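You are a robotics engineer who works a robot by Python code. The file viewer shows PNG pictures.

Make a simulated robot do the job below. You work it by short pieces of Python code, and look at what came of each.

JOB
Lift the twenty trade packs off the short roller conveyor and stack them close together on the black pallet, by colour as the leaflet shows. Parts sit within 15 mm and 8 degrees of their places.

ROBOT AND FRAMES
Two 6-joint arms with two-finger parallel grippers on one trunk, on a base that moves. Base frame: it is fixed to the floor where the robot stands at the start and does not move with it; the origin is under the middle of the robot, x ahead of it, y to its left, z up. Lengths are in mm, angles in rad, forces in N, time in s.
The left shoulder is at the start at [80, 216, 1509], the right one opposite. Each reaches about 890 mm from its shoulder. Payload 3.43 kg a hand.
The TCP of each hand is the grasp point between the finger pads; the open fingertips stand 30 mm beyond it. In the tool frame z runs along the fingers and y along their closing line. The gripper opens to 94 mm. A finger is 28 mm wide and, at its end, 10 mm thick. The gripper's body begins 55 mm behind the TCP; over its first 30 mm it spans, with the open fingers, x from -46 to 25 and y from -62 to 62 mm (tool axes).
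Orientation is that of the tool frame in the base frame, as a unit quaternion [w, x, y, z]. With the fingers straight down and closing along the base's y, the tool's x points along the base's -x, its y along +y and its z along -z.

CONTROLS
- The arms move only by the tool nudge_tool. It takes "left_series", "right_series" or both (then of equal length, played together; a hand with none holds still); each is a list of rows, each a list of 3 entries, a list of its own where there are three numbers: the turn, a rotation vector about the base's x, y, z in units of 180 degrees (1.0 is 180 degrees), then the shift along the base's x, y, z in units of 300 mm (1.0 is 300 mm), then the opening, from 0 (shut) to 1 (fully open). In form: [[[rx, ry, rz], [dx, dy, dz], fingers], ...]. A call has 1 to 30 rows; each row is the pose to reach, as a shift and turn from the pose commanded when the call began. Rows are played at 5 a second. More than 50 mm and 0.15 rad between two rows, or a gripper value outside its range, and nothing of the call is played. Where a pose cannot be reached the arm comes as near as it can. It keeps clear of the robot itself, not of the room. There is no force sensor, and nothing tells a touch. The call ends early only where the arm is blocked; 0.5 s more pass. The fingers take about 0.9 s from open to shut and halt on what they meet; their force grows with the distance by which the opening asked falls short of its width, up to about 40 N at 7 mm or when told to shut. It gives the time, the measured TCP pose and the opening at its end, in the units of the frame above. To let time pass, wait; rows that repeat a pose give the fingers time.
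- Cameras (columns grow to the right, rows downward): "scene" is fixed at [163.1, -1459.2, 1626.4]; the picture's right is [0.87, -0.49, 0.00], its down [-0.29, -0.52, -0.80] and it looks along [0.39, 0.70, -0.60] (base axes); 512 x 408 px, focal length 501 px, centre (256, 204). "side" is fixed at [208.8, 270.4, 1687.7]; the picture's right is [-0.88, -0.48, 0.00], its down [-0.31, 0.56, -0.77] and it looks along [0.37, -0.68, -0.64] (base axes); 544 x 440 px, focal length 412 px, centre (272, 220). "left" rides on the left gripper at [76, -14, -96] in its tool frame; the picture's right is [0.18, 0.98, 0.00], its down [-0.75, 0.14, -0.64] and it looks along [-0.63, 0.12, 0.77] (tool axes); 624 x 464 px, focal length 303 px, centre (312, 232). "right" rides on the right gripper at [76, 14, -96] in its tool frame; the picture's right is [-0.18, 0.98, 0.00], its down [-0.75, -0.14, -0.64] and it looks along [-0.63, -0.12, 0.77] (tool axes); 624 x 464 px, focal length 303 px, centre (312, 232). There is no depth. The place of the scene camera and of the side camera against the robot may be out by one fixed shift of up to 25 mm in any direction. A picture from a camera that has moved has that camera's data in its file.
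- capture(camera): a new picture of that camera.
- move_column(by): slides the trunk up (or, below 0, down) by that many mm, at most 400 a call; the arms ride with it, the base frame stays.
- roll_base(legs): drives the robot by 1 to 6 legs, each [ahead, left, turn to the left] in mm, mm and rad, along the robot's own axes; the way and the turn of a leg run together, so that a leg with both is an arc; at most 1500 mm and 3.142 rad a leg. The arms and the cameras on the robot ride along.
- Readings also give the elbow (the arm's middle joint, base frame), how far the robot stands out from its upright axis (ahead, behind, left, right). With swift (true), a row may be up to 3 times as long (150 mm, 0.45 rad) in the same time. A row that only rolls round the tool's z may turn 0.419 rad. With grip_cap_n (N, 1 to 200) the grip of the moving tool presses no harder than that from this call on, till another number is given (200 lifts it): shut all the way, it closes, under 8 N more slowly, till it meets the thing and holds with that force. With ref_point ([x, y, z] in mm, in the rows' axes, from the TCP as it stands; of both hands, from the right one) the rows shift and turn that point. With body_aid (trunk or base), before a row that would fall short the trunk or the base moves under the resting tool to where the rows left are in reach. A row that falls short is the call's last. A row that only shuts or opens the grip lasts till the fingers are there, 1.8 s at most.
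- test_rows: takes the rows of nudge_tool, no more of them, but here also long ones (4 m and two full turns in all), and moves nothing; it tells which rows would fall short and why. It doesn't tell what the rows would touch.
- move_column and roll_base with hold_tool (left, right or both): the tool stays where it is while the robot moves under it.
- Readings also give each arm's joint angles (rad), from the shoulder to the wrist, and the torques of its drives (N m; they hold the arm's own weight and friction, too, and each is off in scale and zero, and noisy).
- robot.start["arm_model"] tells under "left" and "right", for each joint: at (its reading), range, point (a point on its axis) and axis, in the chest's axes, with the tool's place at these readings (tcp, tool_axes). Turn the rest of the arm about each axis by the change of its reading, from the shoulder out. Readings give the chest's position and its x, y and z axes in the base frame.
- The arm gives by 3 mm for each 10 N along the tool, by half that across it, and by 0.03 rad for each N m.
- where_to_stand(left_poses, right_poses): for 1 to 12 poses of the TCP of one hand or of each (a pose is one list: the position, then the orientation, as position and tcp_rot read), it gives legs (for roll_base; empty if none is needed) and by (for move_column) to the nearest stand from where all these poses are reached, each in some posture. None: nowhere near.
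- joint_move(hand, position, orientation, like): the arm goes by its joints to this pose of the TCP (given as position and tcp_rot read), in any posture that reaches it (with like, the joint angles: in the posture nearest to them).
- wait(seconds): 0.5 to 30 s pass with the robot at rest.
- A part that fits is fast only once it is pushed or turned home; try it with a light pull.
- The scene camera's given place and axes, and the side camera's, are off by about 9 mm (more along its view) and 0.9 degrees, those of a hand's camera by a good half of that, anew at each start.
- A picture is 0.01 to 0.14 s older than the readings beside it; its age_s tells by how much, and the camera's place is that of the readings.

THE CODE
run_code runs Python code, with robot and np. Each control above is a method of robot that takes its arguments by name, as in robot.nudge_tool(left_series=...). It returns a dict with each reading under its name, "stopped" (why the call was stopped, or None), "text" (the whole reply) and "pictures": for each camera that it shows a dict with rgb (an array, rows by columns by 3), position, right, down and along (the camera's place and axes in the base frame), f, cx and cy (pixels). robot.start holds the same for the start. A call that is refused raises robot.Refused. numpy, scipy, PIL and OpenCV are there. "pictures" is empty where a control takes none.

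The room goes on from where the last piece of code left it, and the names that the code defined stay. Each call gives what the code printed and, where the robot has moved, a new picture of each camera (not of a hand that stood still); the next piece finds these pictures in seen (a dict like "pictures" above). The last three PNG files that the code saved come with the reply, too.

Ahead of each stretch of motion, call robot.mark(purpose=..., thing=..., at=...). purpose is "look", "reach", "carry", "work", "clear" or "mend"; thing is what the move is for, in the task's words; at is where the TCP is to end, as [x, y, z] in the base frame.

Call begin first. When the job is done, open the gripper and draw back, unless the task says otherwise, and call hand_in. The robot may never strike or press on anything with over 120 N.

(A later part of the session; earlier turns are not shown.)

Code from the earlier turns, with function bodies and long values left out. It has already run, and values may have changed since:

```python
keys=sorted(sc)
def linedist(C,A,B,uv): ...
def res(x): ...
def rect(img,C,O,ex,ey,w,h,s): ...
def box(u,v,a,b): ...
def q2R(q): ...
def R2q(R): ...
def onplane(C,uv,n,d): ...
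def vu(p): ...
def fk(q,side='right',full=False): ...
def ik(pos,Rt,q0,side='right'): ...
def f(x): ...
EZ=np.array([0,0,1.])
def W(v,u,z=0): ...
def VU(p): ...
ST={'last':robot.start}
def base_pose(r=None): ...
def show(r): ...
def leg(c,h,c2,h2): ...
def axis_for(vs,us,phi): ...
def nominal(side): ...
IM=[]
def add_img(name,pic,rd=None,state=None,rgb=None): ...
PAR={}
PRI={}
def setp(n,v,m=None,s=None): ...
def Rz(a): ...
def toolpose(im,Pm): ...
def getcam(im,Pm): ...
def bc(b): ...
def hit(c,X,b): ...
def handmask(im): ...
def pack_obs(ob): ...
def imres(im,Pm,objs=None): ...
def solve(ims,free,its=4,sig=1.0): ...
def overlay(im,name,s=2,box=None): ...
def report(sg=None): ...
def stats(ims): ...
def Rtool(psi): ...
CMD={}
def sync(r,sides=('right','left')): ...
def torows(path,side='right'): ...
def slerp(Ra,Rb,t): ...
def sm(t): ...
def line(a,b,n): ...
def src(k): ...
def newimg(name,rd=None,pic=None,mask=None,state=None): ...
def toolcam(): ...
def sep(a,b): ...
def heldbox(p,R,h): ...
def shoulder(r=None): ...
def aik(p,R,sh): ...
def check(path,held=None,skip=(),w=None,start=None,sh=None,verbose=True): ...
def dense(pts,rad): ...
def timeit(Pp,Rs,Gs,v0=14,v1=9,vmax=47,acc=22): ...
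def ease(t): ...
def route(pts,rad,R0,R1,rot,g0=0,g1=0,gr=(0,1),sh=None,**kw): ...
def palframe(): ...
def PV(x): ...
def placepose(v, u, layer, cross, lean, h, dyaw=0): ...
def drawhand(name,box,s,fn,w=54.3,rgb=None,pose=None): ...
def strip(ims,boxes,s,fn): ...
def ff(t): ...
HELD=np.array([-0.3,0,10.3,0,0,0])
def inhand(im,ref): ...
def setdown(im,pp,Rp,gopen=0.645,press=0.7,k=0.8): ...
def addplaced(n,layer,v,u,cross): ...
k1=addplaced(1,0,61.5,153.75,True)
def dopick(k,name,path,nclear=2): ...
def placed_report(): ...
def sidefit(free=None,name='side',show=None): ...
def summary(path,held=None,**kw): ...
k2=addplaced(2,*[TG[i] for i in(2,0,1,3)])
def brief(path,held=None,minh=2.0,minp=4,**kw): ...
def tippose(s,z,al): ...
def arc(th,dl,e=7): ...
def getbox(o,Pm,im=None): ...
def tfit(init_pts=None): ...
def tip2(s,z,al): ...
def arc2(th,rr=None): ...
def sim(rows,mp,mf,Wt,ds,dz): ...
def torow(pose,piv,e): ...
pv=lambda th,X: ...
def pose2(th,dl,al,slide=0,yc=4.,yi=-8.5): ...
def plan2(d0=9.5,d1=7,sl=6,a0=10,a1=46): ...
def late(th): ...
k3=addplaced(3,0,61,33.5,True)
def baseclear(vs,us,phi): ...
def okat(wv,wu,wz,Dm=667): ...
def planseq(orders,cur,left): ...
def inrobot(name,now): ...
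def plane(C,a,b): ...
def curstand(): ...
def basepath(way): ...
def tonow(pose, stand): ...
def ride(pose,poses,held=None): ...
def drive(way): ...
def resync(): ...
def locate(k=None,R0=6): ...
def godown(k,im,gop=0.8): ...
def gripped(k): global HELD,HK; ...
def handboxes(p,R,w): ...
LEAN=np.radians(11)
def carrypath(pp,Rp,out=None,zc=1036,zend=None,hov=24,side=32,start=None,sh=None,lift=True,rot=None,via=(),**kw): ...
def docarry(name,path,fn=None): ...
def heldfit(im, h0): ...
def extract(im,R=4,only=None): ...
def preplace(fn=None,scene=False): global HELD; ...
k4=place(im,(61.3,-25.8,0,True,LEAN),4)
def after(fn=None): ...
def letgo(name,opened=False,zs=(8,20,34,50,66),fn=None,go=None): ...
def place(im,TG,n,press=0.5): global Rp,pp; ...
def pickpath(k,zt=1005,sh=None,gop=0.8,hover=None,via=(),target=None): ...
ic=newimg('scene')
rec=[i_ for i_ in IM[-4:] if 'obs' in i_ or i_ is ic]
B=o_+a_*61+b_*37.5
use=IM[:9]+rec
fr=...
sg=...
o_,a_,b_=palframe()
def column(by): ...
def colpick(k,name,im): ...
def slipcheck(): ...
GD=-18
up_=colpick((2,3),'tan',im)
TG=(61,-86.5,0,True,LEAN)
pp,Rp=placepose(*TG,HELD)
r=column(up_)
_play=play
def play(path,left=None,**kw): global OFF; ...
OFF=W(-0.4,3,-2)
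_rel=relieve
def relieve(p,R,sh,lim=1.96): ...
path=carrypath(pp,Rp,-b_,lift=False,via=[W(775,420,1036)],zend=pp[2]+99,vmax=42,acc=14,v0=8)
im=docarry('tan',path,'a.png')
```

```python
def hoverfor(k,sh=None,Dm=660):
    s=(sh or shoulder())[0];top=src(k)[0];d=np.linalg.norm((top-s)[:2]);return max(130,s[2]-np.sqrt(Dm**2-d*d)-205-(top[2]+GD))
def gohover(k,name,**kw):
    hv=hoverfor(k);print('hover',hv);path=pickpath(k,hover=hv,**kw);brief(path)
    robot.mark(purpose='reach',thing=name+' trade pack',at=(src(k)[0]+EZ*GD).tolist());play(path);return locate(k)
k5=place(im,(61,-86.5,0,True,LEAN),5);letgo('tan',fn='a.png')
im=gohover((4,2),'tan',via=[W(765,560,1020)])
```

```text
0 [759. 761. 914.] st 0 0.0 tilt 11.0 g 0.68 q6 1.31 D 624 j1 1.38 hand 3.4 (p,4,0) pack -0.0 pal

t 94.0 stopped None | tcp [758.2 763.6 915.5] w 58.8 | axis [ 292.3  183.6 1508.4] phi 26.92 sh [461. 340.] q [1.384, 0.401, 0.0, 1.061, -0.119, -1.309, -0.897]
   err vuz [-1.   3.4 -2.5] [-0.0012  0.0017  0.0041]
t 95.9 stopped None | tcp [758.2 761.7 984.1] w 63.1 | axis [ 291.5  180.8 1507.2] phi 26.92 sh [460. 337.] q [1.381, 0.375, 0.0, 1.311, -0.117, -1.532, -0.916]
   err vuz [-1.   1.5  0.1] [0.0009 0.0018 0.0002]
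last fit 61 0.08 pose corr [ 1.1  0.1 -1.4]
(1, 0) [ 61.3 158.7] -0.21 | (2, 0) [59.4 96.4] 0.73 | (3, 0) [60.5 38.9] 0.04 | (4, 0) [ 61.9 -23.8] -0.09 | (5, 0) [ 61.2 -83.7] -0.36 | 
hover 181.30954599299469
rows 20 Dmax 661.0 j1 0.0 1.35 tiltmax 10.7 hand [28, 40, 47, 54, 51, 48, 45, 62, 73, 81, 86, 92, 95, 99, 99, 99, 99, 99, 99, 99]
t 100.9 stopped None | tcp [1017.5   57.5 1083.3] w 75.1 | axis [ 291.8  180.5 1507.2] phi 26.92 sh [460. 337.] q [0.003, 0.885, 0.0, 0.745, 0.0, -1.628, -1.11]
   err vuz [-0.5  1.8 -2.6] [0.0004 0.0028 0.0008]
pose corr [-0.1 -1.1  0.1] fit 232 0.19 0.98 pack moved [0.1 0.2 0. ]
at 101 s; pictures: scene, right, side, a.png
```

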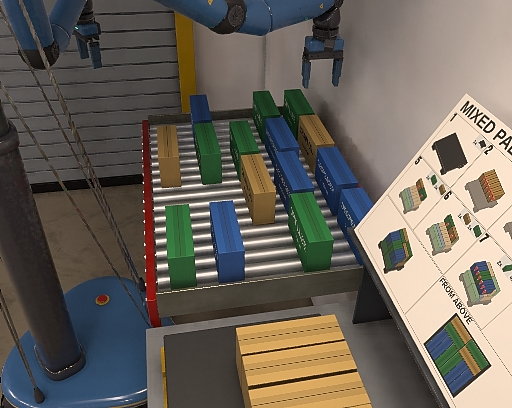

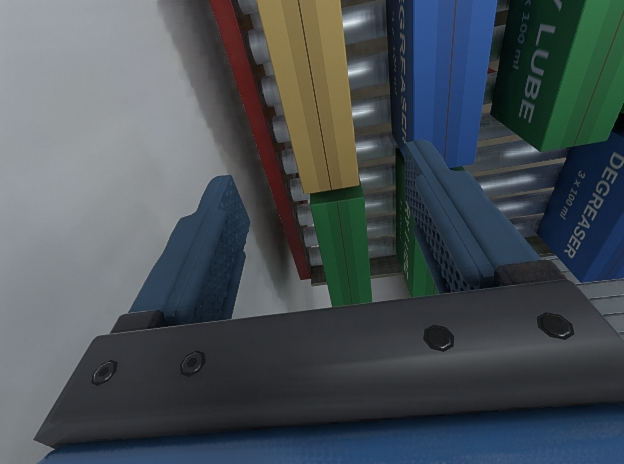

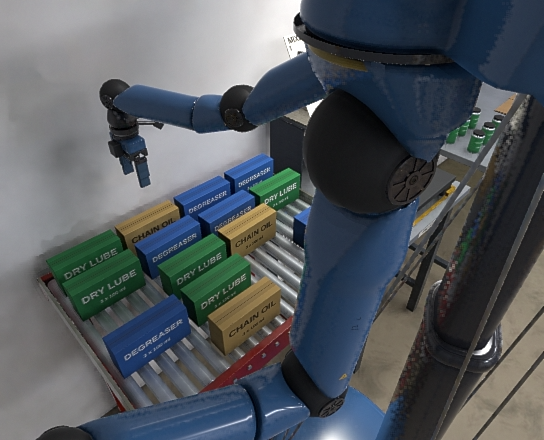

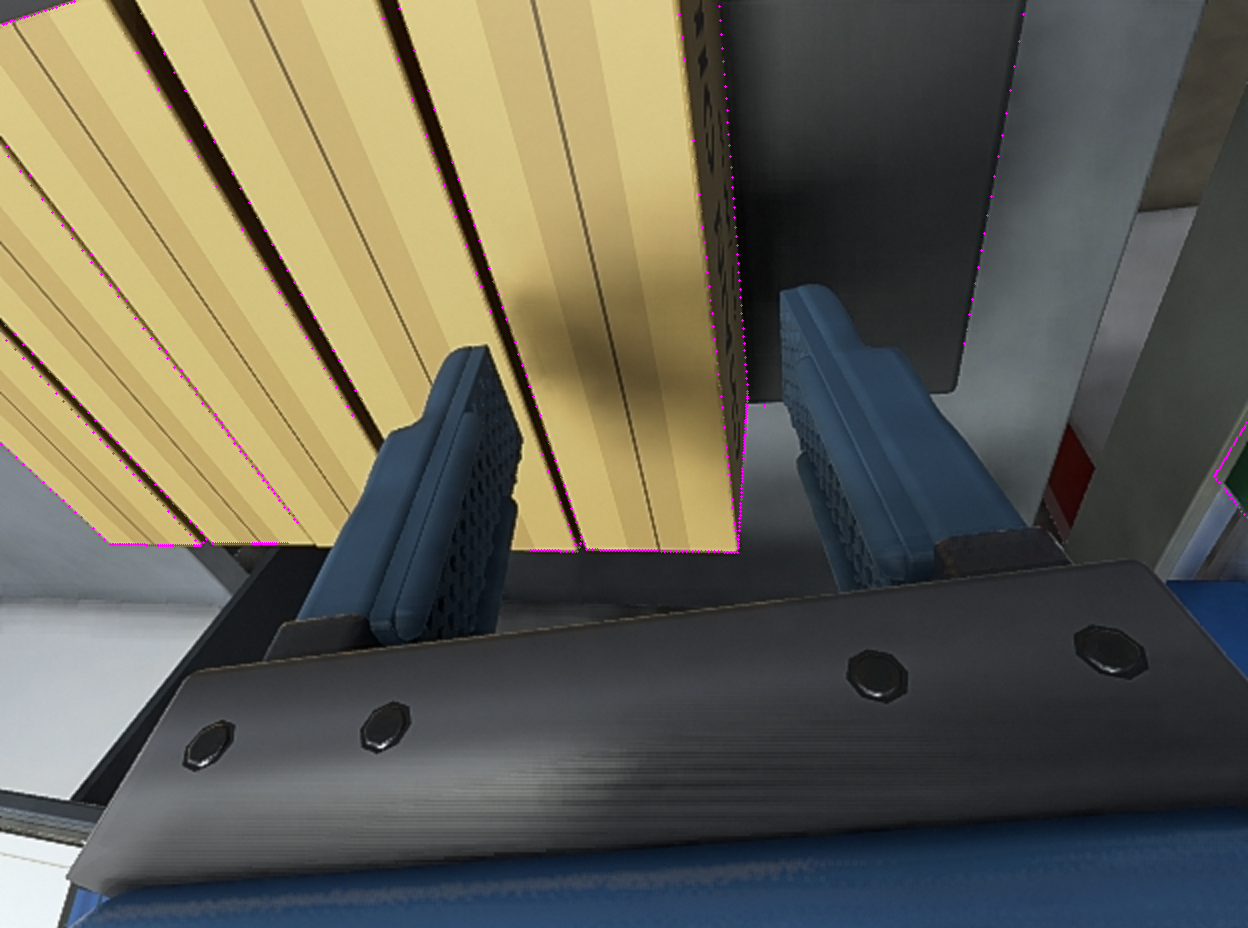

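```python
GENT=dict(vmax=42,acc=14,v0=8)
up_=colpick((4,2),'tan',im)
TG=(61,-147.5,0,True,LEAN);pp,Rp=placepose(*TG,HELD);robot.mark(purpose='carry',thing='tan trade pack',at=pp.tolist())
r=column(up_);slipcheck()
path=carrypath(pp,Rp,-b_,lift=False,via=[W(800,420,1040)],zend=pp[2]+112,side=28,**GENT);summary(path,HELD)
```

```text
to go [   0.7    2.7 -181.3]
t 103.7 stopped None | tcp [1017.    57.6  903.3] w 75.1 | axis [ 291.5  182.5 1327.4] phi 26.92 sh [460. 339.] q [0.003, 0.887, 0.0, 0.744, 0.0, -1.627, -1.11]
left [ 0.5  0.9 -0.3]
t 105.5 stopped None | tcp [1016.    56.9  901.9] w 59.1 | axis [ 291.9  181.5 1326.7] phi 26.92 sh [460. 338.] q [0.003, 0.881, 0.0, 0.75, 0.002, -1.63, -1.11]
   err vuz [-2.   1.2 -2.7] [0.     0.     0.0008]
held [ 1.7200e+00 -2.4400e-01 -1.6189e+01  2.0000e-03 -1.0000e-03 -0.0000e+00] pose corr [-0.4  0.   0. ]
HELD [  1.719   0.    -18.615   0.      0.     -0.   ] lateral -1.3
t 108.3 stopped None | tcp [1016.7   57.2 1083.4] w 59.1 | axis [ 292.6  181.8 1507.7] phi 26.92 sh [461. 338.] q [0.003, 0.881, 0.0, 0.754, 0.002, -1.637, -1.11]
slip so far 0.2 [  1.72  -0.5  -15.99   0.     0.    -0.  ]
0 [1012.   66. 1085.] st 12 0.02 tilt 0.1 g 0.0 q6 1.68 D 651 j1 0.01 hand 234.5 conv pack 83.6 (s,(4,1))
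1 [ 999.   88. 1082.] st 25 0.03 tilt 0.4 g 0.0 q6 1.75 D 632 j1 0.03 hand 231.6 conv pack 81.1 (s,(4,1))
2 [ 980.  120. 1078.] st 37 0.05 tilt 0.8 g 0.0 q6 1.82 D 605 j1 0.07 hand 227.3 conv pack 77.1 (s,(3,2))
3 [ 959.  154. 1073.] st 40 0.06 tilt 1.3 g 0.0 q6 1.88 D 577 j1 0.11 hand 222.6 conv pack 70.9 (s,(3,2))
4 [ 938.  189. 1069.] st 40 0.07 tilt 1.8 g 0.0 q6 1.92 D 550 j1 0.15 hand 217.9 conv pack 65.7 (s,(3,2))
5 [ 918.  223. 1065.] st 40 0.07 tilt 2.4 g 0.0 q6 1.95 D 525 j1 0.21 hand 112.2 (s,(3,1)) pack 60.7 (s,(3,2))
6 [ 897.  258. 1060.] st 40 0.08 tilt 3.4 g 0.0 q6 1.96 D 499 j1 0.27 hand 107.0 (s,(3,1)) pack 56.1 (s,(3,2))
7 [ 877.  293. 1056.] st 40 0.09 tilt 4.4 g 0.0 q6 1.96 D 477 j1 0.33 hand 102.9 (s,(2,1)) pack 51.6 (s,(3,1))
8 [ 859.  328. 1052.] st 40 0.09 tilt 5.0 g 0.0 q6 1.96 D 461 j1 0.41 hand 97.7 (s,(2,1)) pack 47.0 (s,(3,1))
9 [ 841.  364. 1048.] st 40 0.1 tilt 5.4 g 0.0 q6 1.96 D 450 j1 0.50 hand 93.5 (s,(2,1)) pack 42.3 (s,(3,1))
10 [ 825.  401. 1045.] st 40 0.11 tilt 5.9 g 0.0 q6 1.95 D 442 j1 0.59 hand 91.5 (s,(2,1)) pack 37.9 (s,(3,1))
11 [ 811.  439. 1041.] st 40 0.12 tilt 6.7 g 0.0 q6 1.93 D 438 j1 0.70 hand 89.3 (s,(1,0)) pack 34.2 (s,(3,0))
12 [ 798.  477. 1038.] st 40 0.12 tilt 7.5 g 0.0 q6 1.91 D 439 j1 0.80 hand 84.8 (s,(1,0)) pack 31.0 (s,(3,0))
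13 [ 788.  516. 1035.] st 40 0.13 tilt 8.4 g 0.0 q6 1.88 D 444 j1 0.91 hand 80.7 (s,(1,0)) pack 28.3 (s,(3,0))
14 [ 779.  555. 1033.] st 40 0.13 tilt 9.2 g 0.0 q6 1.86 D 454 j1 1.00 hand 67.9 shelf pack 26.1 (s,(3,0))
15 [ 773.  595. 1031.] st 40 0.12 tilt 9.9 g 0.0 q6 1.83 D 469 j1 1.09 hand 71.9 shelf pack 19.6 shelf
16 [ 767.  633. 1024.] st 39 0.13 tilt 10.7 g 0.0 q6 1.78 D 488 j1 1.17 hand 79.6 shelf pack 23.6 shelf
17 [ 763.  665. 1007.] st 37 0.06 tilt 11.0 g 0.0 q6 1.71 D 513 j1 1.23 hand 63.2 (p,5,0) pack 30.8 shelf
18 [761. 683. 979.] st 33 0.0 tilt 11.0 g 0.0 q6 1.61 D 539 j1 1.26 hand 32.3 (p,5,0) pack 25.8 (p,5,0)
19 [762. 688. 953.] st 26 0.0 tilt 11.0 g 0.0 q6 1.53 D 559 j1 1.27 hand 18.7 (p,5,0) pack 19.9 (p,5,0)
20 [762. 691. 940.] st 14 0.0 tilt 11.0 g 0.0 q6 1.48 D 569 j1 1.28 hand 15.7 (p,5,0) pack 16.9 (p,5,0)
at 108 s; pictures: scene, right, side
```

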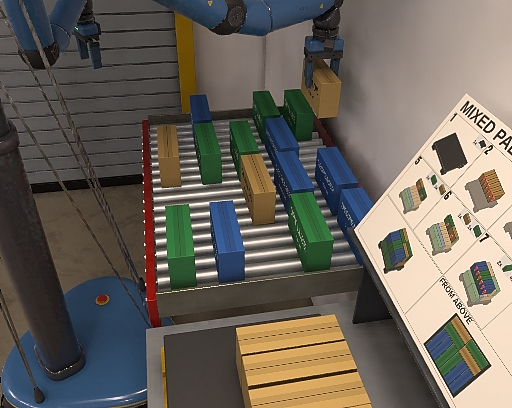

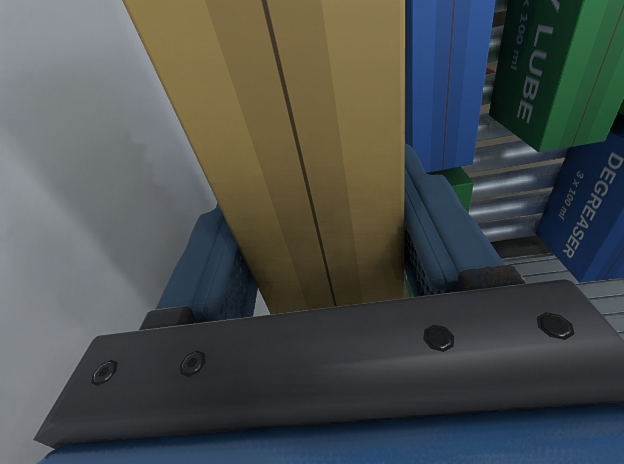

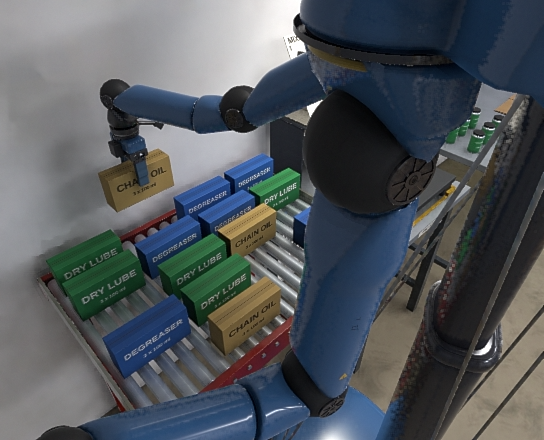

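```python
path=carrypath(pp,Rp,-b_,lift=False,via=[W(765,430,1040)],zend=pp[2]+112,side=28,**GENT)
im=docarry('tan',path)
k6=place(im,(61,-147.5,0,True,LEAN),6);letgo('tan',fn='a.png')
```

```text
rows 21 Dmax 651.0 j1 0.01 1.28 tiltmax 11.0 hand [99, 99, 99, 99, 99, 99, 99, 99, 98, 94, 92, 89, 84, 80, 77, 74, 85, 64, 33, 18, 15] pack [83, 81, 77, 71, 66, 62, 58, 53, 49, 45, 40, 35, 36, 33, 29, 28, 31, 34, 26, 20, 16]
t 112.9 stopped None | tcp [759.5 692.1 938.6] w 59.1 | axis [ 292.9  183.1 1507.5] phi 26.92 sh [462. 339.] q [1.281, 0.222, 0.0, 1.396, -0.129, -1.477, -0.813]
   err vuz [-2.4  0.6 -1.6] [0.0016 0.0005 0.0015]
slip 0.3 held [ 1.7200e+00 -2.8400e-01 -1.5936e+01  6.0000e-03  1.0000e-03 -1.0000e-03] pose corr [ 1.1 -0.  -1.4] fit 89 0.14 0.96
(1, 0) [ 61.3 158.7] -0.21 | (2, 0) [59.6 96.4] 0.73 | (3, 0) [60.7 38.7] 0.07 | (4, 0) [ 61.9 -23.6] -0.1 | (5, 0) [ 61.2 -83.4] -1.05 | 
0 [761. 700. 915.] st 0 0.0 tilt 11.0 g 0.68 q6 1.39 D 589 j1 1.29 hand 5.1 (p,5,0) pack -0.0 pal

t 113.8 stopped None | tcp [758.9 701.7 916.6] w 59.1 | axis [ 291.7  182.6 1507.5] phi 26.92 sh [460. 339.] q [1.295, 0.248, 0.0, 1.29, -0.134, -1.393, -0.819]
   err vuz [-2.8  1.5 -0.7] [-0.0022  0.0007  0.0018]
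t 115.8 stopped None | tcp [759.4 702.6 982.4] w 63.1 | axis [ 291.5  182.6 1507.5] phi 26.92 sh [460. 339.] q [1.295, 0.239, 0.0, 1.51, -0.133, -1.602, -0.846]
   err vuz [-2.3  2.4 -0.9] [-0.0022  0.0007  0.0018]
last fit 60 0.09 pose corr [ 0.7 -0.7 -1. ]
(1, 0) [ 61.2 158.7] -0.23 | (2, 0) [59.9 96.3] 0.73 | (3, 0) [61.  38.8] 0.08 | (4, 0) [ 61.5 -23.8] -0.18 | (5, 0) [ 61.2 -83.5] -0.93 | (6, 0) [  59.7 -145.5] -0.02 |
at 116 s; pictures: scene, right, side, a.png
```

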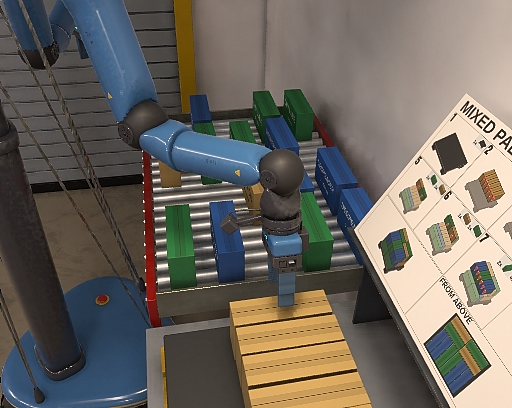

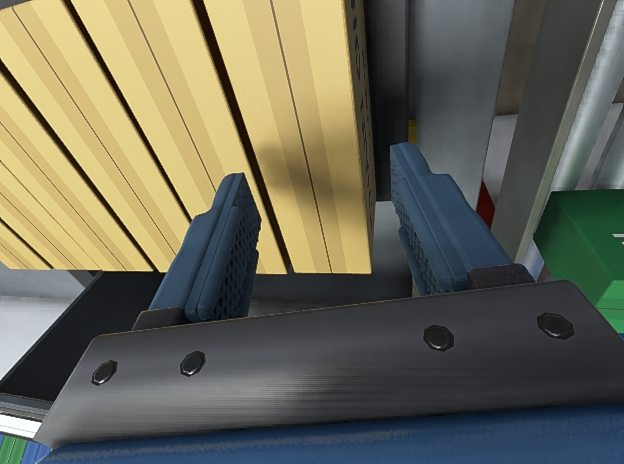

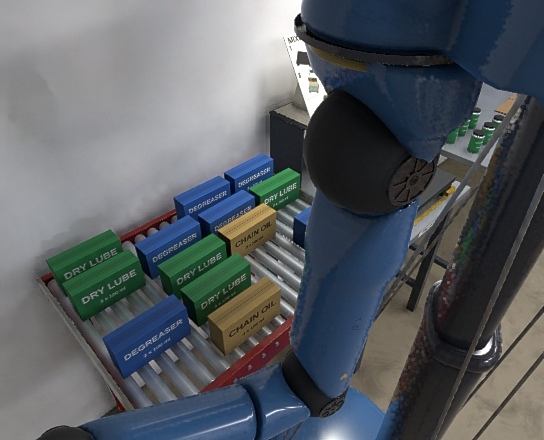

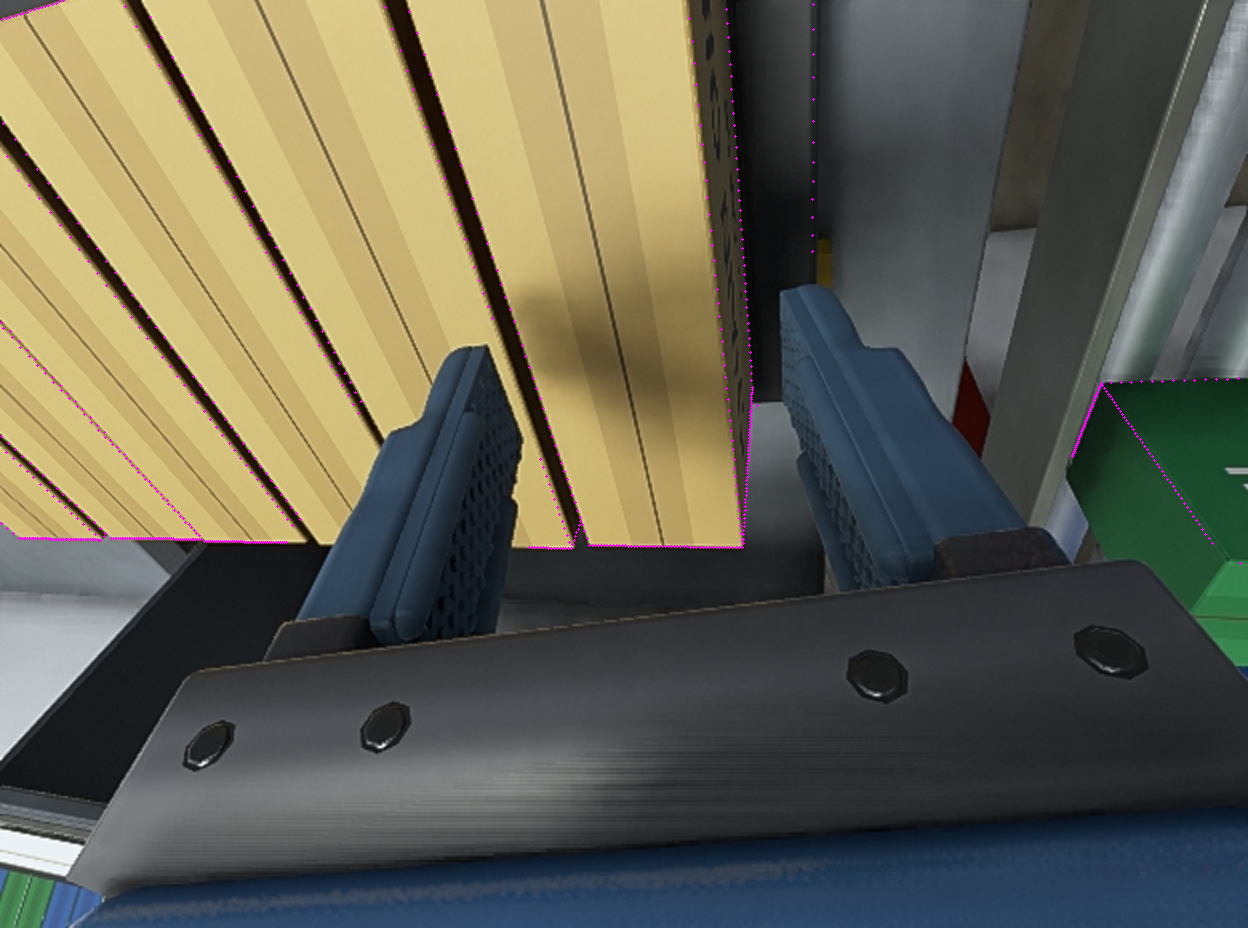

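```python
path=pickpath((1,3));brief(path)
r=dopick((1,3),'blue',path)
TG=(-64.8,-90.5,0,False,LEAN);pp,Rp=placepose(*TG,HELD)
path=carrypath(pp,Rp,-a_,via=[W(700,400,1034)],zend=pp[2]+112,side=24,**GENT);summary(path,HELD)
print(robot.test_rows(right_series=torows(path[:30]))['text'])
```

```text
rows 24 Dmax 666.0 j1 -0.65 1.26 tiltmax 11.0 hand [26, 38, 42, 48, 46, 48, 49, 49, 49, 51, 56, 56, 51, 51, 51, 52, 52, 52, 52, 40, 9, 7, 7, 0]
t 121.9 stopped None | tcp [ 693.3 -139.3  901.5] w 58.9 | axis [ 291.6  180.6 1507. ] phi 26.92 sh [460. 337.] q [-0.648, 0.599, 0.0, 0.695, -0.002, -1.293, -0.435]
   err vuz [-1.4  1.7 -2.9] [ 0.      0.     -0.0008]
held [ 6.8000e-02 -2.1200e-01 -1.7128e+01  5.0000e-03 -1.0000e-03 -1.0000e-03] pose corr [-0.5 -0.3  0.2]
HELD [ 3.4000e-01  0.0000e+00 -1.9153e+01  0.0000e+00  0.0000e+00 -1.0000e-03] lateral -1.1
0 [ 695. -141.  917.] st 13 0.0 tilt 0.0 g 0.0 q6 1.36 D 657 j1 -0.64 hand 59.6 (s,(0,2)) pack 11.1 conv
1 [ 695. -141.  943.] st 26 0.0 tilt 0.0 g 0.0 q6 1.47 D 642 j1 -0.64 hand 78.7 (s,(1,2)) pack 21.1 (s,(1,2))
2 [ 695. -141.  980.] st 37 0.0 tilt 0.0 g 0.0 q6 1.60 D 622 j1 -0.64 hand 111.3 conv pack 21.1 (s,(1,2))
3 [ 695. -141. 1010.] st 30 0.0 tilt 0.0 g 0.0 q6 1.70 D 607 j1 -0.64 hand 145.2 conv pack 21.1 (s,(1,2))
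4 [ 695. -134. 1028.] st 19 0.0 tilt 0.0 g 0.0 q6 1.77 D 593 j1 -0.64 hand 169.1 conv pack 18.6 (s,(1,2))
5 [ 695. -108. 1035.] st 27 0.0 tilt 0.2 g 0.0 q6 1.83 D 569 j1 -0.62 hand 181.6 conv pack 31.2 (s,(1,2))
6 [ 695.  -69. 1036.] st 39 0.01 tilt 0.5 g 0.0 q6 1.88 D 538 j1 -0.58 hand 185.3 conv pack 34.9 (s,(1,2))
7 [ 696.  -28. 1036.] st 41 0.01 tilt 0.9 g 0.0 q6 1.92 D 508 j1 -0.53 hand 84.1 (s,(1,2)) pack 34.6 (s,(1,2))
8 [ 696.   13. 1035.] st 41 0.01 tilt 1.2 g 0.0 q6 1.95 D 479 j1 -0.48 hand 83.6 (s,(0,2)) pack 34.3 (s,(1,2))
9 [ 697.   54. 1035.] st 41 0.01 tilt 1.8 g 0.0 q6 1.96 D 452 j1 -0.42 hand 83.0 (s,(0,2)) pack 33.6 (s,(1,2))
10 [ 697.   94. 1035.] st 41 0.01 tilt 2.4 g 0.0 q6 1.96 D 426 j1 -0.34 hand 82.4 (s,(0,2)) pack 33.2 (s,(1,2))
11 [ 697.  135. 1035.] st 41 0.01 tilt 2.6 g 0.0 q6 1.96 D 405 j1 -0.25 hand 82.2 (s,(0,2)) pack 33.2 (s,(1,2))
12 [ 698.  176. 1035.] st 41 0.01 tilt 2.9 g 0.0 q6 1.95 D 386 j1 -0.15 hand 82.3 (s,(1,2)) pack 33.0 (s,(1,2))
13 [ 698.  216. 1035.] st 41 0.01 tilt 3.3 g 0.0 q6 1.93 D 371 j1 -0.02 hand 87.6 (s,(2,1)) pack 32.7 (s,(1,2))
14 [ 697.  257. 1034.] st 41 0.01 tilt 3.8 g 0.0 q6 1.91 D 358 j1 0.13 hand 88.1 (s,(2,1)) pack 32.2 (s,(1,0))
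15 [ 696.  298. 1034.] st 41 0.01 tilt 4.3 g 0.0 q6 1.88 D 349 j1 0.29 hand 88.6 (s,(2,1)) pack 31.7 (s,(1,0))
16 [ 693.  338. 1034.] st 41 0.01 tilt 4.9 g 0.0 q6 1.86 D 344 j1 0.48 hand 89.1 (s,(2,1)) pack 31.1 (s,(1,0))
17 [ 688.  379. 1033.] st 41 0.01 tilt 5.5 g 0.0 q6 1.85 D 344 j1 0.67 hand 79.7 (s,(1,0)) pack 30.5 (s,(1,0))
18 [ 683.  419. 1033.] st 41 0.01 tilt 6.0 g 0.0 q6 1.85 D 347 j1 0.86 hand 79.2 (s,(0,0)) pack 29.8 (s,(1,0))
19 [ 676.  459. 1032.] st 41 0.01 tilt 6.6 g 0.0 q6 1.85 D 354 j1 1.04 hand 77.9 (s,(0,0)) pack 29.6 (s,(1,0))
20 [ 668.  499. 1032.] st 41 0.01 tilt 7.3 g 0.0 q6 1.87 D 366 j1 1.20 hand 76.5 (s,(0,0)) pack 29.6 (s,(1,0))
21 [ 659.  539. 1031.] st 41 0.01 tilt 7.9 g 0.0 q6 1.88 D 381 j1 1.34 hand 75.1 (s,(0,0)) pack 29.1 (s,(0,0))
22 [ 649.  578. 1030.] st 41 0.01 tilt 8.5 g 0.0 q6 1.89 D 399 j1 1.46 hand 73.7 (s,(0,0)) pack 23.0 (p,6,0)
23 [ 638.  617. 1029.] st 41 0.01 tilt 9.1 g 0.0 q6 1.89 D 420 j1 1.56 hand 151.5 stop pack 23.4 (p,6,0)
24 [ 627.  657. 1028.] st 41 0.01 tilt 9.6 g 0.0 q6 1.89 D 443 j1 1.65 hand 74.8 (p,6,0) pack 24.4 (s,(0,0))
25 [ 616.  696. 1028.] st 41 0.01 tilt 10.1 g 0.0 q6 1.88 D 470 j1 1.72 hand 75.2 (p,6,0) pack 25.7 (p,6,0)
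26 [ 606.  735. 1022.] st 41 0.01 tilt 10.8 g 0.0 q6 1.84 D 501 j1 1.78 hand 72.8 (p,6,0) pack 23.2 (p,6,0)
27 [ 602.  763. 1005.] st 33 0.0 tilt 11.0 g 0.0 q6 1.77 D 532 j1 1.81 hand 57.3 (p,6,0) pack 21.8 (p,6,0)
28 [605. 772. 979.] st 28 0.0 tilt 11.0 g 0.0 q6 1.68 D 555 j1 1.80 hand 30.9 (p,6,0) pack 21.1 (p,6,0)
29 [610. 772. 953.] st 27 0.0 tilt 11.0 g 0.0 q6 1.60 D 572 j1 1.79 hand 13.5 (p,6,0) pack 15.3 (p,6,0)
30 [613. 772. 939.] st 14 0.0 tilt 11.0 g 0.0 q6 1.55 D 580 j1 1.78 hand 11.1 (p,6,0) pack 12.4 (p,6,0)

right hand would fall short: row 17, 18, 19, 20, 21, 22, 23, 24, 25, 26, 27, 28, 29, 30 (row 17: the arm would meet the robot's body; short by 7.0 mm and 0.0 rad; another posture of the arm reaches the last pose; with body_aid the robot looks for a place from which the rows are in reach)
at 122 s; pictures: scene, right, side
```

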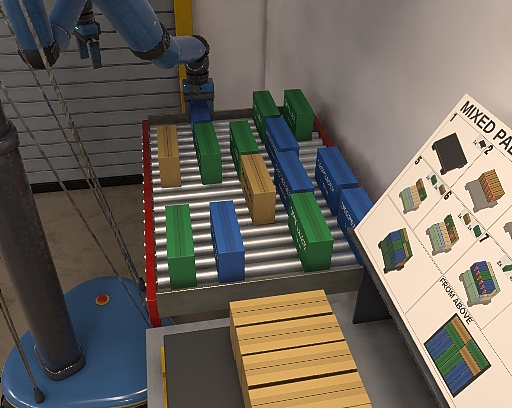

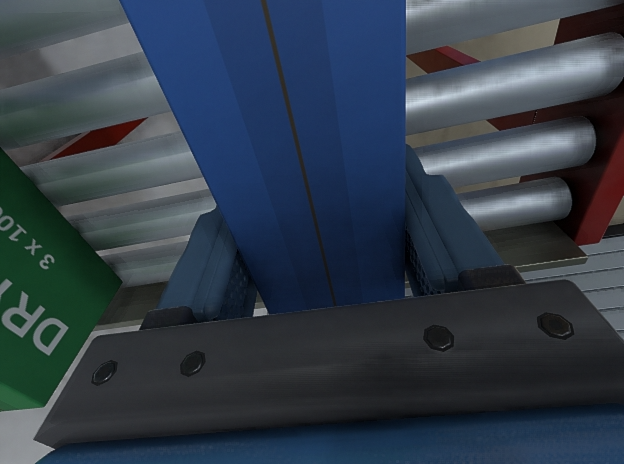

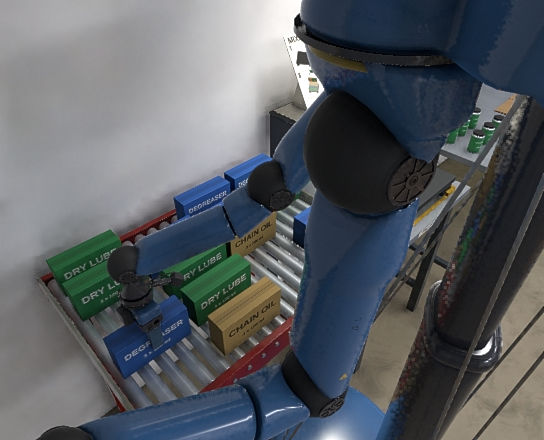

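```python
def docarry(name,path,fn=None):
    assert len(path)<=30,len(path)
    brief(path,HELD);robot.mark(purpose='carry',thing=name+' trade pack',at=pp.tolist())
    r=play(path);assert r['right_gripper_width']>50,'lost'
    return preplace(fn)
path=carrypath(pp,Rp,-a_,via=[W(795,410,1036)],zend=pp[2]+114,side=22,vmax=46,acc=14,v0=8);print(len(path))
brief(path,HELD);print([round(aik(p,R,shoulder())['D']) for p,R,g in path],[round(aik(p,R,shoulder())['j1'],2) for p,R,g in path])
```

```text
30
rows 30 Dmax 657.0 j1 -0.64 1.8 tiltmax 11.0 hand [59, 78, 99, 99, 99, 99, 99, 84, 84, 83, 83, 83, 83, 85, 85, 84, 80, 80, 79, 78, 76, 76, 77, 76, 75, 72, 57, 31, 13, 11] pack [11, 21, 21, 21, 18, 31, 35, 35, 34, 34, 34, 34, 34, 33, 33, 33, 35, 34, 32, 30, 29, 20, 19, 20, 23, 22, 15, 20, 15, 12]
[657, 642, 622, 607, 594, 571, 543, 515, 488, 465, 444, 428, 415, 406, 400, 396, 394, 395, 398, 404, 413, 423, 438, 456, 478, 506, 534, 555, 572, 580] [np.float64(-0.64), np.float64(-0.64), np.float64(-0.64), np.float64(-0.64), np.float64(-0.64), np.float64(-0.61), np.float64(-0.55), np.float64(-0.49), np.float64(-0.42), np.float64(-0.33), np.float64(-0.23), np.float64(-0.12), np.float64(0.01), np.float64(0.15), np.float64(0.29), np.float64(0.44), np.float64(0.6), np.float64(0.75), np.float64(0.91), np.float64(1.06), np.float64(1.2), np.float64(1.34), np.float64(1.47), np.float64(1.58), np.float64(1.68), np.float64(1.76), np.float64(1.8), np.float64(1.8), np.float64(1.79), np.float64(1.78)]
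at 122 s; pictures: scene, side
```

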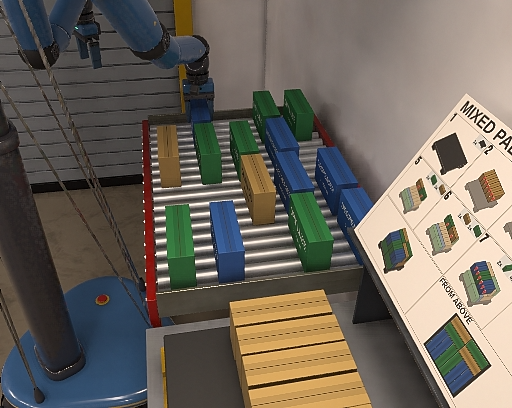

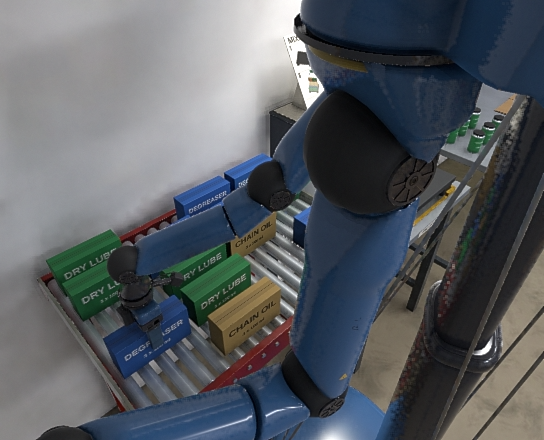

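```python
im=docarry('blue',path,'a.png')
```

```text
rows 30 Dmax 657.0 j1 -0.64 1.8 tiltmax 11.0 hand [59, 78, 99, 99, 99, 99, 99, 84, 84, 83, 83, 83, 83, 85, 85, 84, 80, 80, 79, 78, 76, 76, 77, 76, 75, 72, 57, 31, 13, 11] pack [11, 21, 21, 21, 18, 31, 35, 35, 34, 34, 34, 34, 34, 33, 33, 33, 35, 34, 32, 30, 29, 20, 19, 20, 23, 22, 15, 20, 15, 12]
t 128.3 stopped None | tcp [611.6 774.7 938.1] w 58.9 | axis [ 290.3  182.  1507.4] phi 26.92 sh [459. 338.] q [1.787, 0.269, 0.0, 1.33, 0.183, -1.55, -2.894]
   err vuz [-1.7  3.1 -1.2] [-0.0028 -0.0024  0.0007]
slip -0.4 held [ 6.8000e-02 -1.6700e-01 -1.7482e+01  6.0000e-03 -5.0000e-03 -2.0000e-03] pose corr [-0.9 -0.2 -0.6] fit 127 0.17 0.95
(1, 0) [ 61.2 158.7] -0.23 | (2, 0) [59.9 96.3] 0.73 | (3, 0) [61.  38.8] 0.08 | (4, 0) [ 61.1 -23.2] -0.13 | (5, 0) [ 61.3 -83.8] -0.74 | (6, 0) [  61.7 -146.2] -0.03 |
at 128 s; pictures: scene, right, side, a.png
```

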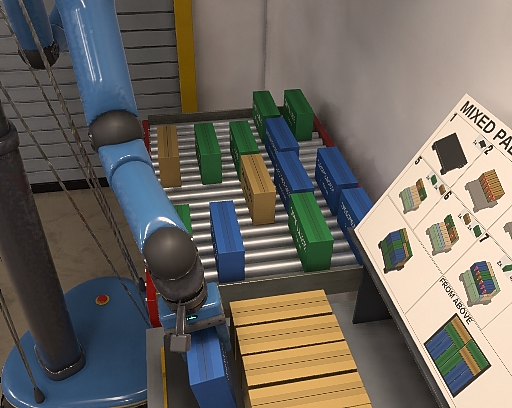

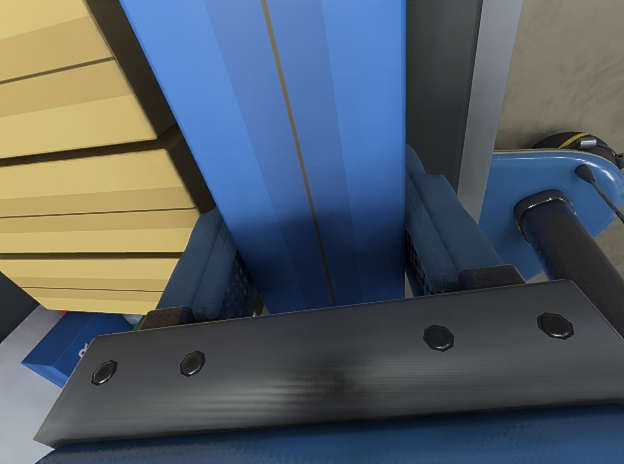

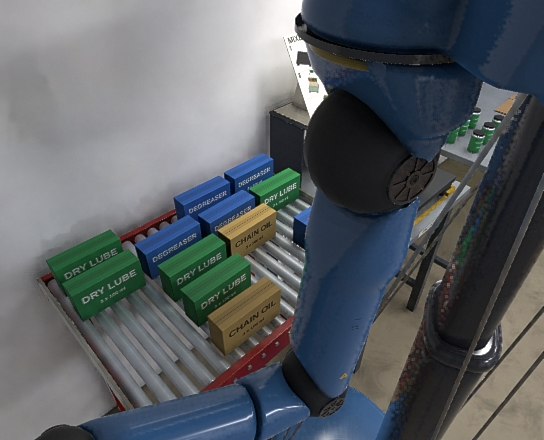

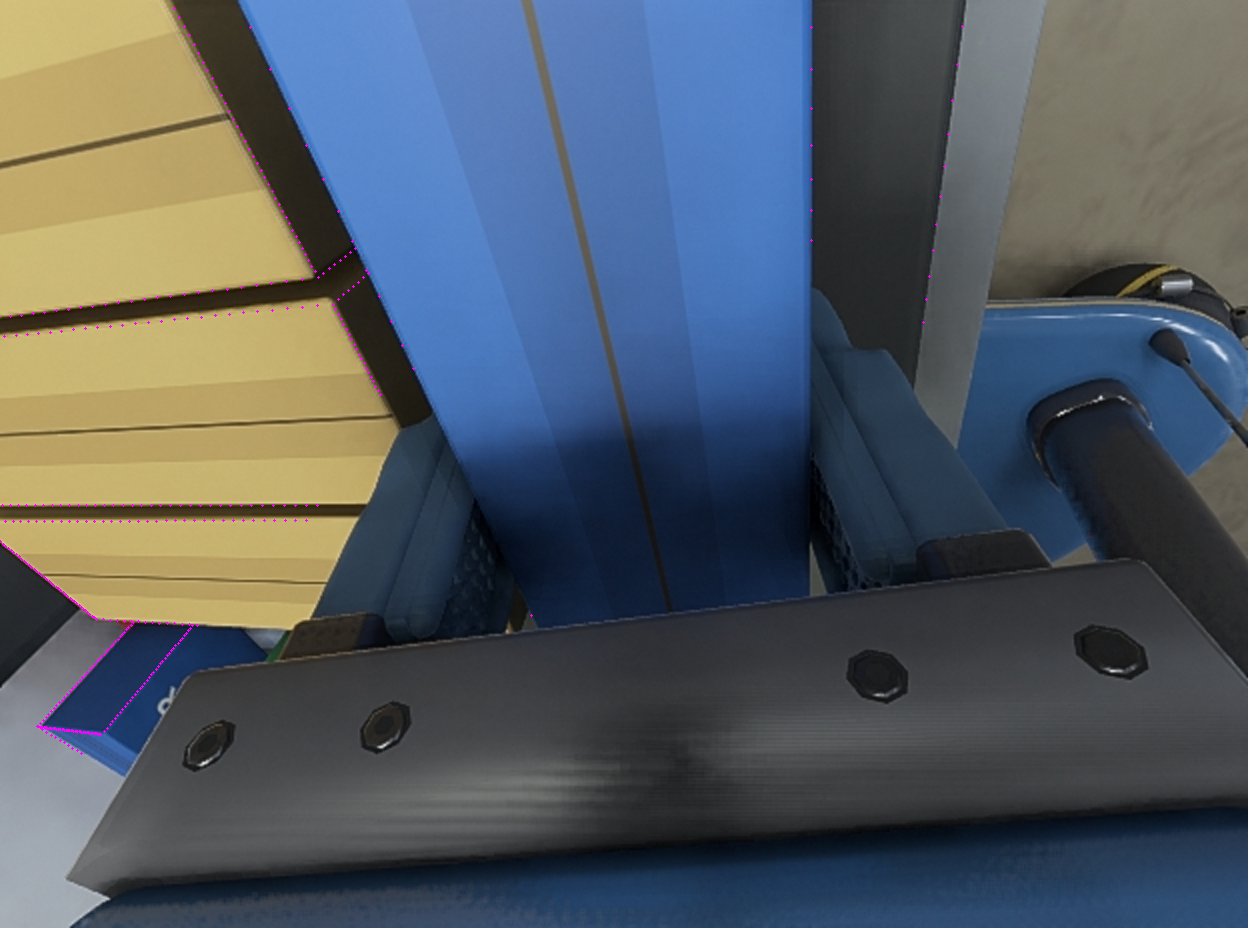

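```python
k7=place(im,(-64.0,-90.5,0,False,LEAN),7);letgo('blue',fn='a.png')
path=pickpath((3,2));brief(path)
print([(v,round(min(baseclear(v,u,27) for u in range(400,640,10)))) for v in(330,335,340,345)])
```

```text
0 [619. 773. 914.] st 0 0.0 tilt 11.0 g 0.68 q6 1.46 D 599 j1 1.77 hand 4.2 (p,5,0) pack -0.0 pal

t 129.3 stopped None | tcp [618.4 772.3 913.5] w 58.9 | axis [ 292.8  181.5 1507.7] phi 26.92 sh [461. 338.] q [1.773, 0.283, 0.0, 1.236, 0.19, -1.466, -2.896]
   err vuz [-2.9  1.3 -0.9] [-0.0037  0.0011  0.0013]
t 131.5 stopped None | tcp [620.2 772.3 980.7] w 63.2 | axis [ 293.1  181.5 1507.7] phi 26.92 sh [462. 338.] q [1.772, 0.267, 0.0, 1.463, 0.19, -1.674, -2.852]
   err vuz [-1.2  1.2  0.3] [-0.0037  0.0011  0.0013]
last fit 62 0.18 pose corr [-1.  -0.5 -0.7]
(1, 0) [ 61.2 158.7] -0.23 | (2, 0) [59.9 96.3] 0.73 | (3, 0) [61.  38.8] 0.08 | (4, 0) [ 61.1 -23.1] -0.24 | (5, 0) [ 61.8 -83.6] -0.56 | (6, 0) [  61.5 -145.8] -0.08 | (7, 0) [-63.4 -91.6] 0.12 | 
rows 21 Dmax 664.0 j1 -0.08 1.74 tiltmax 10.9 hand [19, 26, 35, 40, 50, 49, 50, 50, 50, 51, 51, 52, 52, 52, 52, 52, 37, 7, 7, 7, 0]
[(330, 42), (335, 37), (340, 32), (345, 27)]
at 132 s; pictures: scene, right, side, a.png
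```

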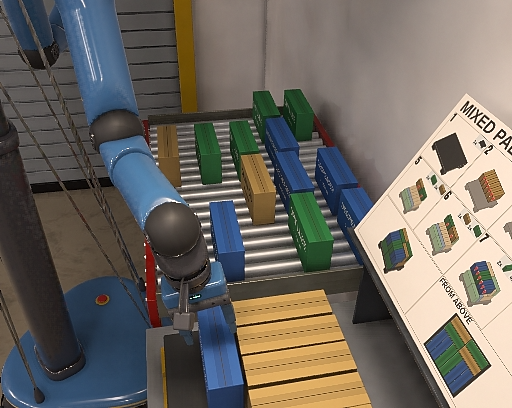

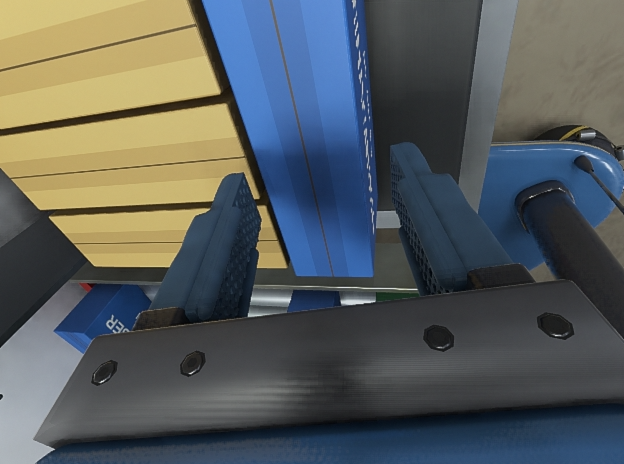

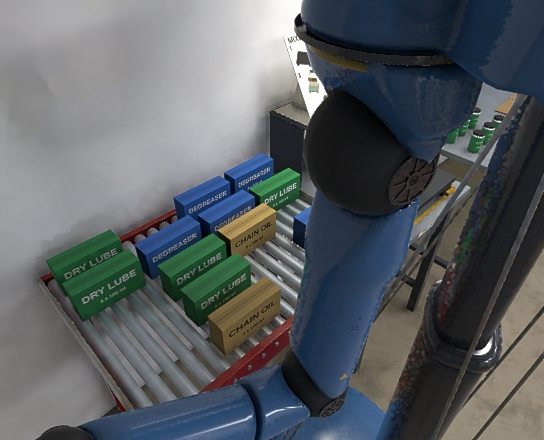

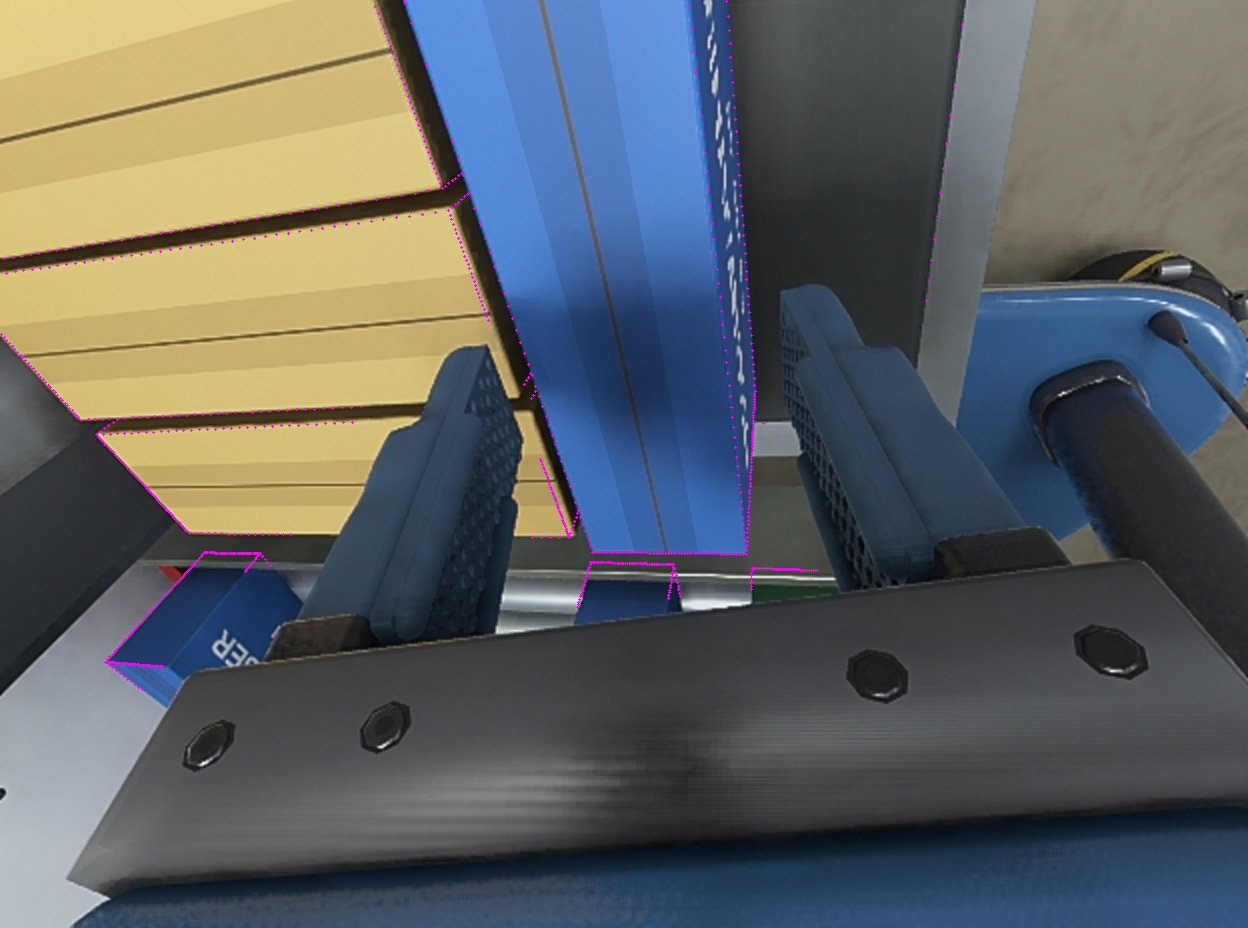

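```python
r=dopick((3,2),'blue',path)
def carryto(stand,pp,Rp,out,zc=1036,zend=None,side=24,via=(),extra=0,lift=True,**kw):
    p0,R0,_=CMD['right'];p2=pp+EZ*((zend or pp[2]+118)-pp[2])+out*side+extra;q,Rq=tonow((p2,Rp),stand);n=len(via);kw={**GENT,**kw}
    if lift: return route([p0,[*p0[:2],zc],*via,q],[(22,45)]+[(200,200)]*n,R0,Rq,(1,1.97+n),**kw)
    return route([p0,*via,q],[(200,200)]*n,R0,Rq,(0,.97+n),**kw)
def descend(pp,Rp,out,hov=24,extra=0):
    p0,R0,_=CMD['right'];p3=pp-Rp[:,2]*hov+out*2-OFF+extra
    return route([p0,p3-Rp[:,2]*45+out*2+extra,p3],[(30,25)],R0,Rp,(0,1),**GENT)
TG=(-64.0,95,0,False,LEAN);pp,Rp=placepose(*TG,HELD)
SB=(336,495,27);way=[(356,385,27),SB];legs,poses,cl=basepath(way);print(cl.round())
path=carryto(SB,pp,Rp,-a_,zend=pp[2]+124,extra=b_*8,via=[W(800,420,1036)]);brief(path,HELD);print(ride(path[-1],poses,HELD))
```

```text
t 137.6 stopped None | tcp [912.8  59.9 905. ] w 59.1 | axis [ 292.7  181.5 1507.8] phi 26.92 sh [461. 338.] q [-0.079, 0.606, 0.0, 0.689, -0.002, -1.299, -1.045]
   err vuz [-1.7  0.3  1.1] [-0.0033 -0.0023 -0.0015]
held [ 1.784e+00 -2.670e-01 -1.467e+01  2.000e-03 -1.000e-03 -3.000e-03] pose corr [-0.2  0.  -0.6]
HELD [ 1.7870e+00  0.0000e+00 -1.7271e+01  0.0000e+00  0.0000e+00 -3.0000e-03] lateral -0.1
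[63. 62. 62. 63. 62. 64. 65. 67. 69. 73. 76. 80. 74. 69. 65. 60. 56. 53.
 51. 48. 47. 45. 44. 42.]
rows 25 Dmax 657.0 j1 -0.08 1.6 tiltmax 11.0 hand [42, 42, 42, 47, 68, 81, 84, 84, 83, 83, 82, 82, 82, 81, 81, 81, 81, 66, 68, 73, 73, 73, 73, 73, 73] pack [8, 18, 18, 18, 17, 29, 33, 32, 32, 32, 32, 31, 31, 31, 31, 31, 43, 29, 23, 24, 24, 24, 24, 25, 25]
(25, ('p', 3, 0))
at 138 s; pictures: scene, right, side
```

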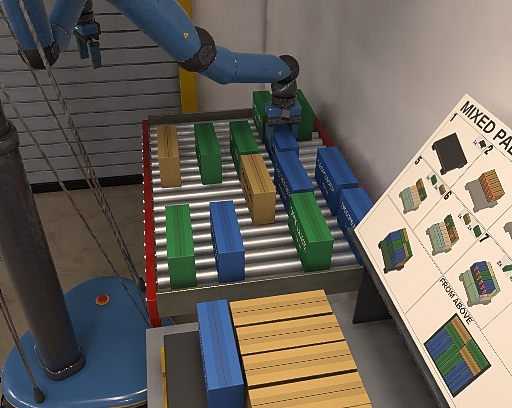

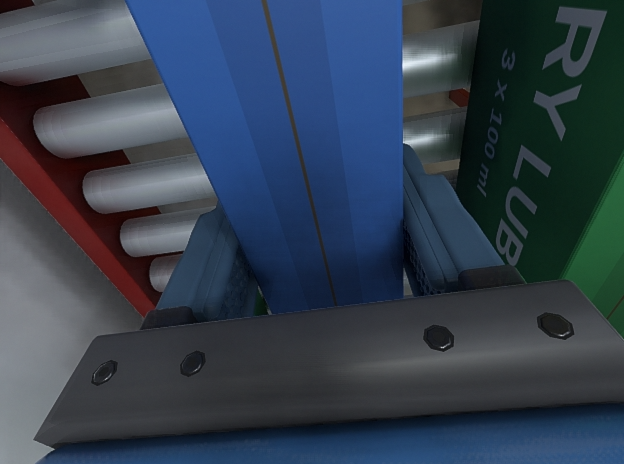

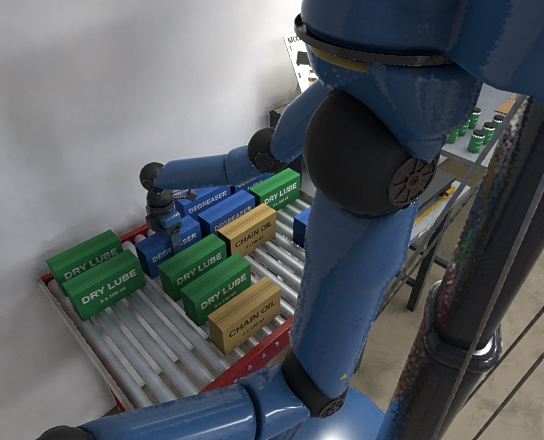

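```python
robot.mark(purpose='carry',thing='blue trade pack',at=pp.tolist())
r=play(path);assert r['right_gripper_width']>50;slipcheck()
r=drive(way);print(curstand(),baseclear(*curstand()));assert r['right_gripper_width']>50;slipcheck()
path=descend(pp,Rp,-a_,extra=b_*2);im=docarry('blue',path,'a.png')
```

```text
t 143.2 stopped None | tcp [ 718.6  809.7 1038.4] w 59.1 | axis [ 290.8  182.5 1507.4] phi 26.92 sh [459. 339.] q [1.604, 0.489, 0.0, 1.311, 0.173, -1.717, -2.677]
   err vuz [-1.8  1.3 -1.4] [ 0.001  -0.0046  0.0031]
slip so far 0.2 [  1.78  -0.5  -14.47   0.     0.    -0.  ]
t 146.0 stopped None | tcp [ 596.5  966.4 1037.4] w 59.1 | axis [ 169.   340.5 1506.9] phi 27.09 sh [338. 496.] q [1.607, 0.487, 0.0, 1.312, 0.18, -1.714, -2.679]
[338.12288566 496.06682308  27.08559353] 39.309396195673564
slip so far 0.2 [  1.78  -0.5  -14.47   0.     0.    -0.  ]
rows 5 Dmax 636.0 j1 1.57 1.6 tiltmax 11.1 hand [80, 57, 26, 12, 10] pack [17, 11, 9, 7, 7]
t 147.6 stopped None | tcp [613.5 958.4 940.7] w 59.1 | axis [ 167.5  339.7 1508.2] phi 27.09 sh [337. 495.] q [1.571, 0.503, 0.0, 0.977, 0.178, -1.393, -2.7]
   err vuz [-1.4  0.2  0.7] [-0.0025  0.0032  0.0053]
slip -0.4 held [ 1.7840e+00 -2.0100e-01 -1.5071e+01  4.0000e-03 -8.0000e-03 -5.0000e-03] pose corr [-0.7  1.2 -0.6] fit 104 0.09 1.0
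(1, 0) [ 60.5 158.5] -0.36 | (2, 0) [60.  96.2] 0.72 | (3, 0) [61.  38.8] 0.1 | (4, 0) [ 61.3 -23.1] -0.23 | (5, 0) [ 61.8 -83.6] -0.56 | (6, 0) [  61.5 -145.8] -0.08 | (7, 0) [-63.4 -91.6] 0.12 |
at 148 s; pictures: scene, right, left, side, a.png
```

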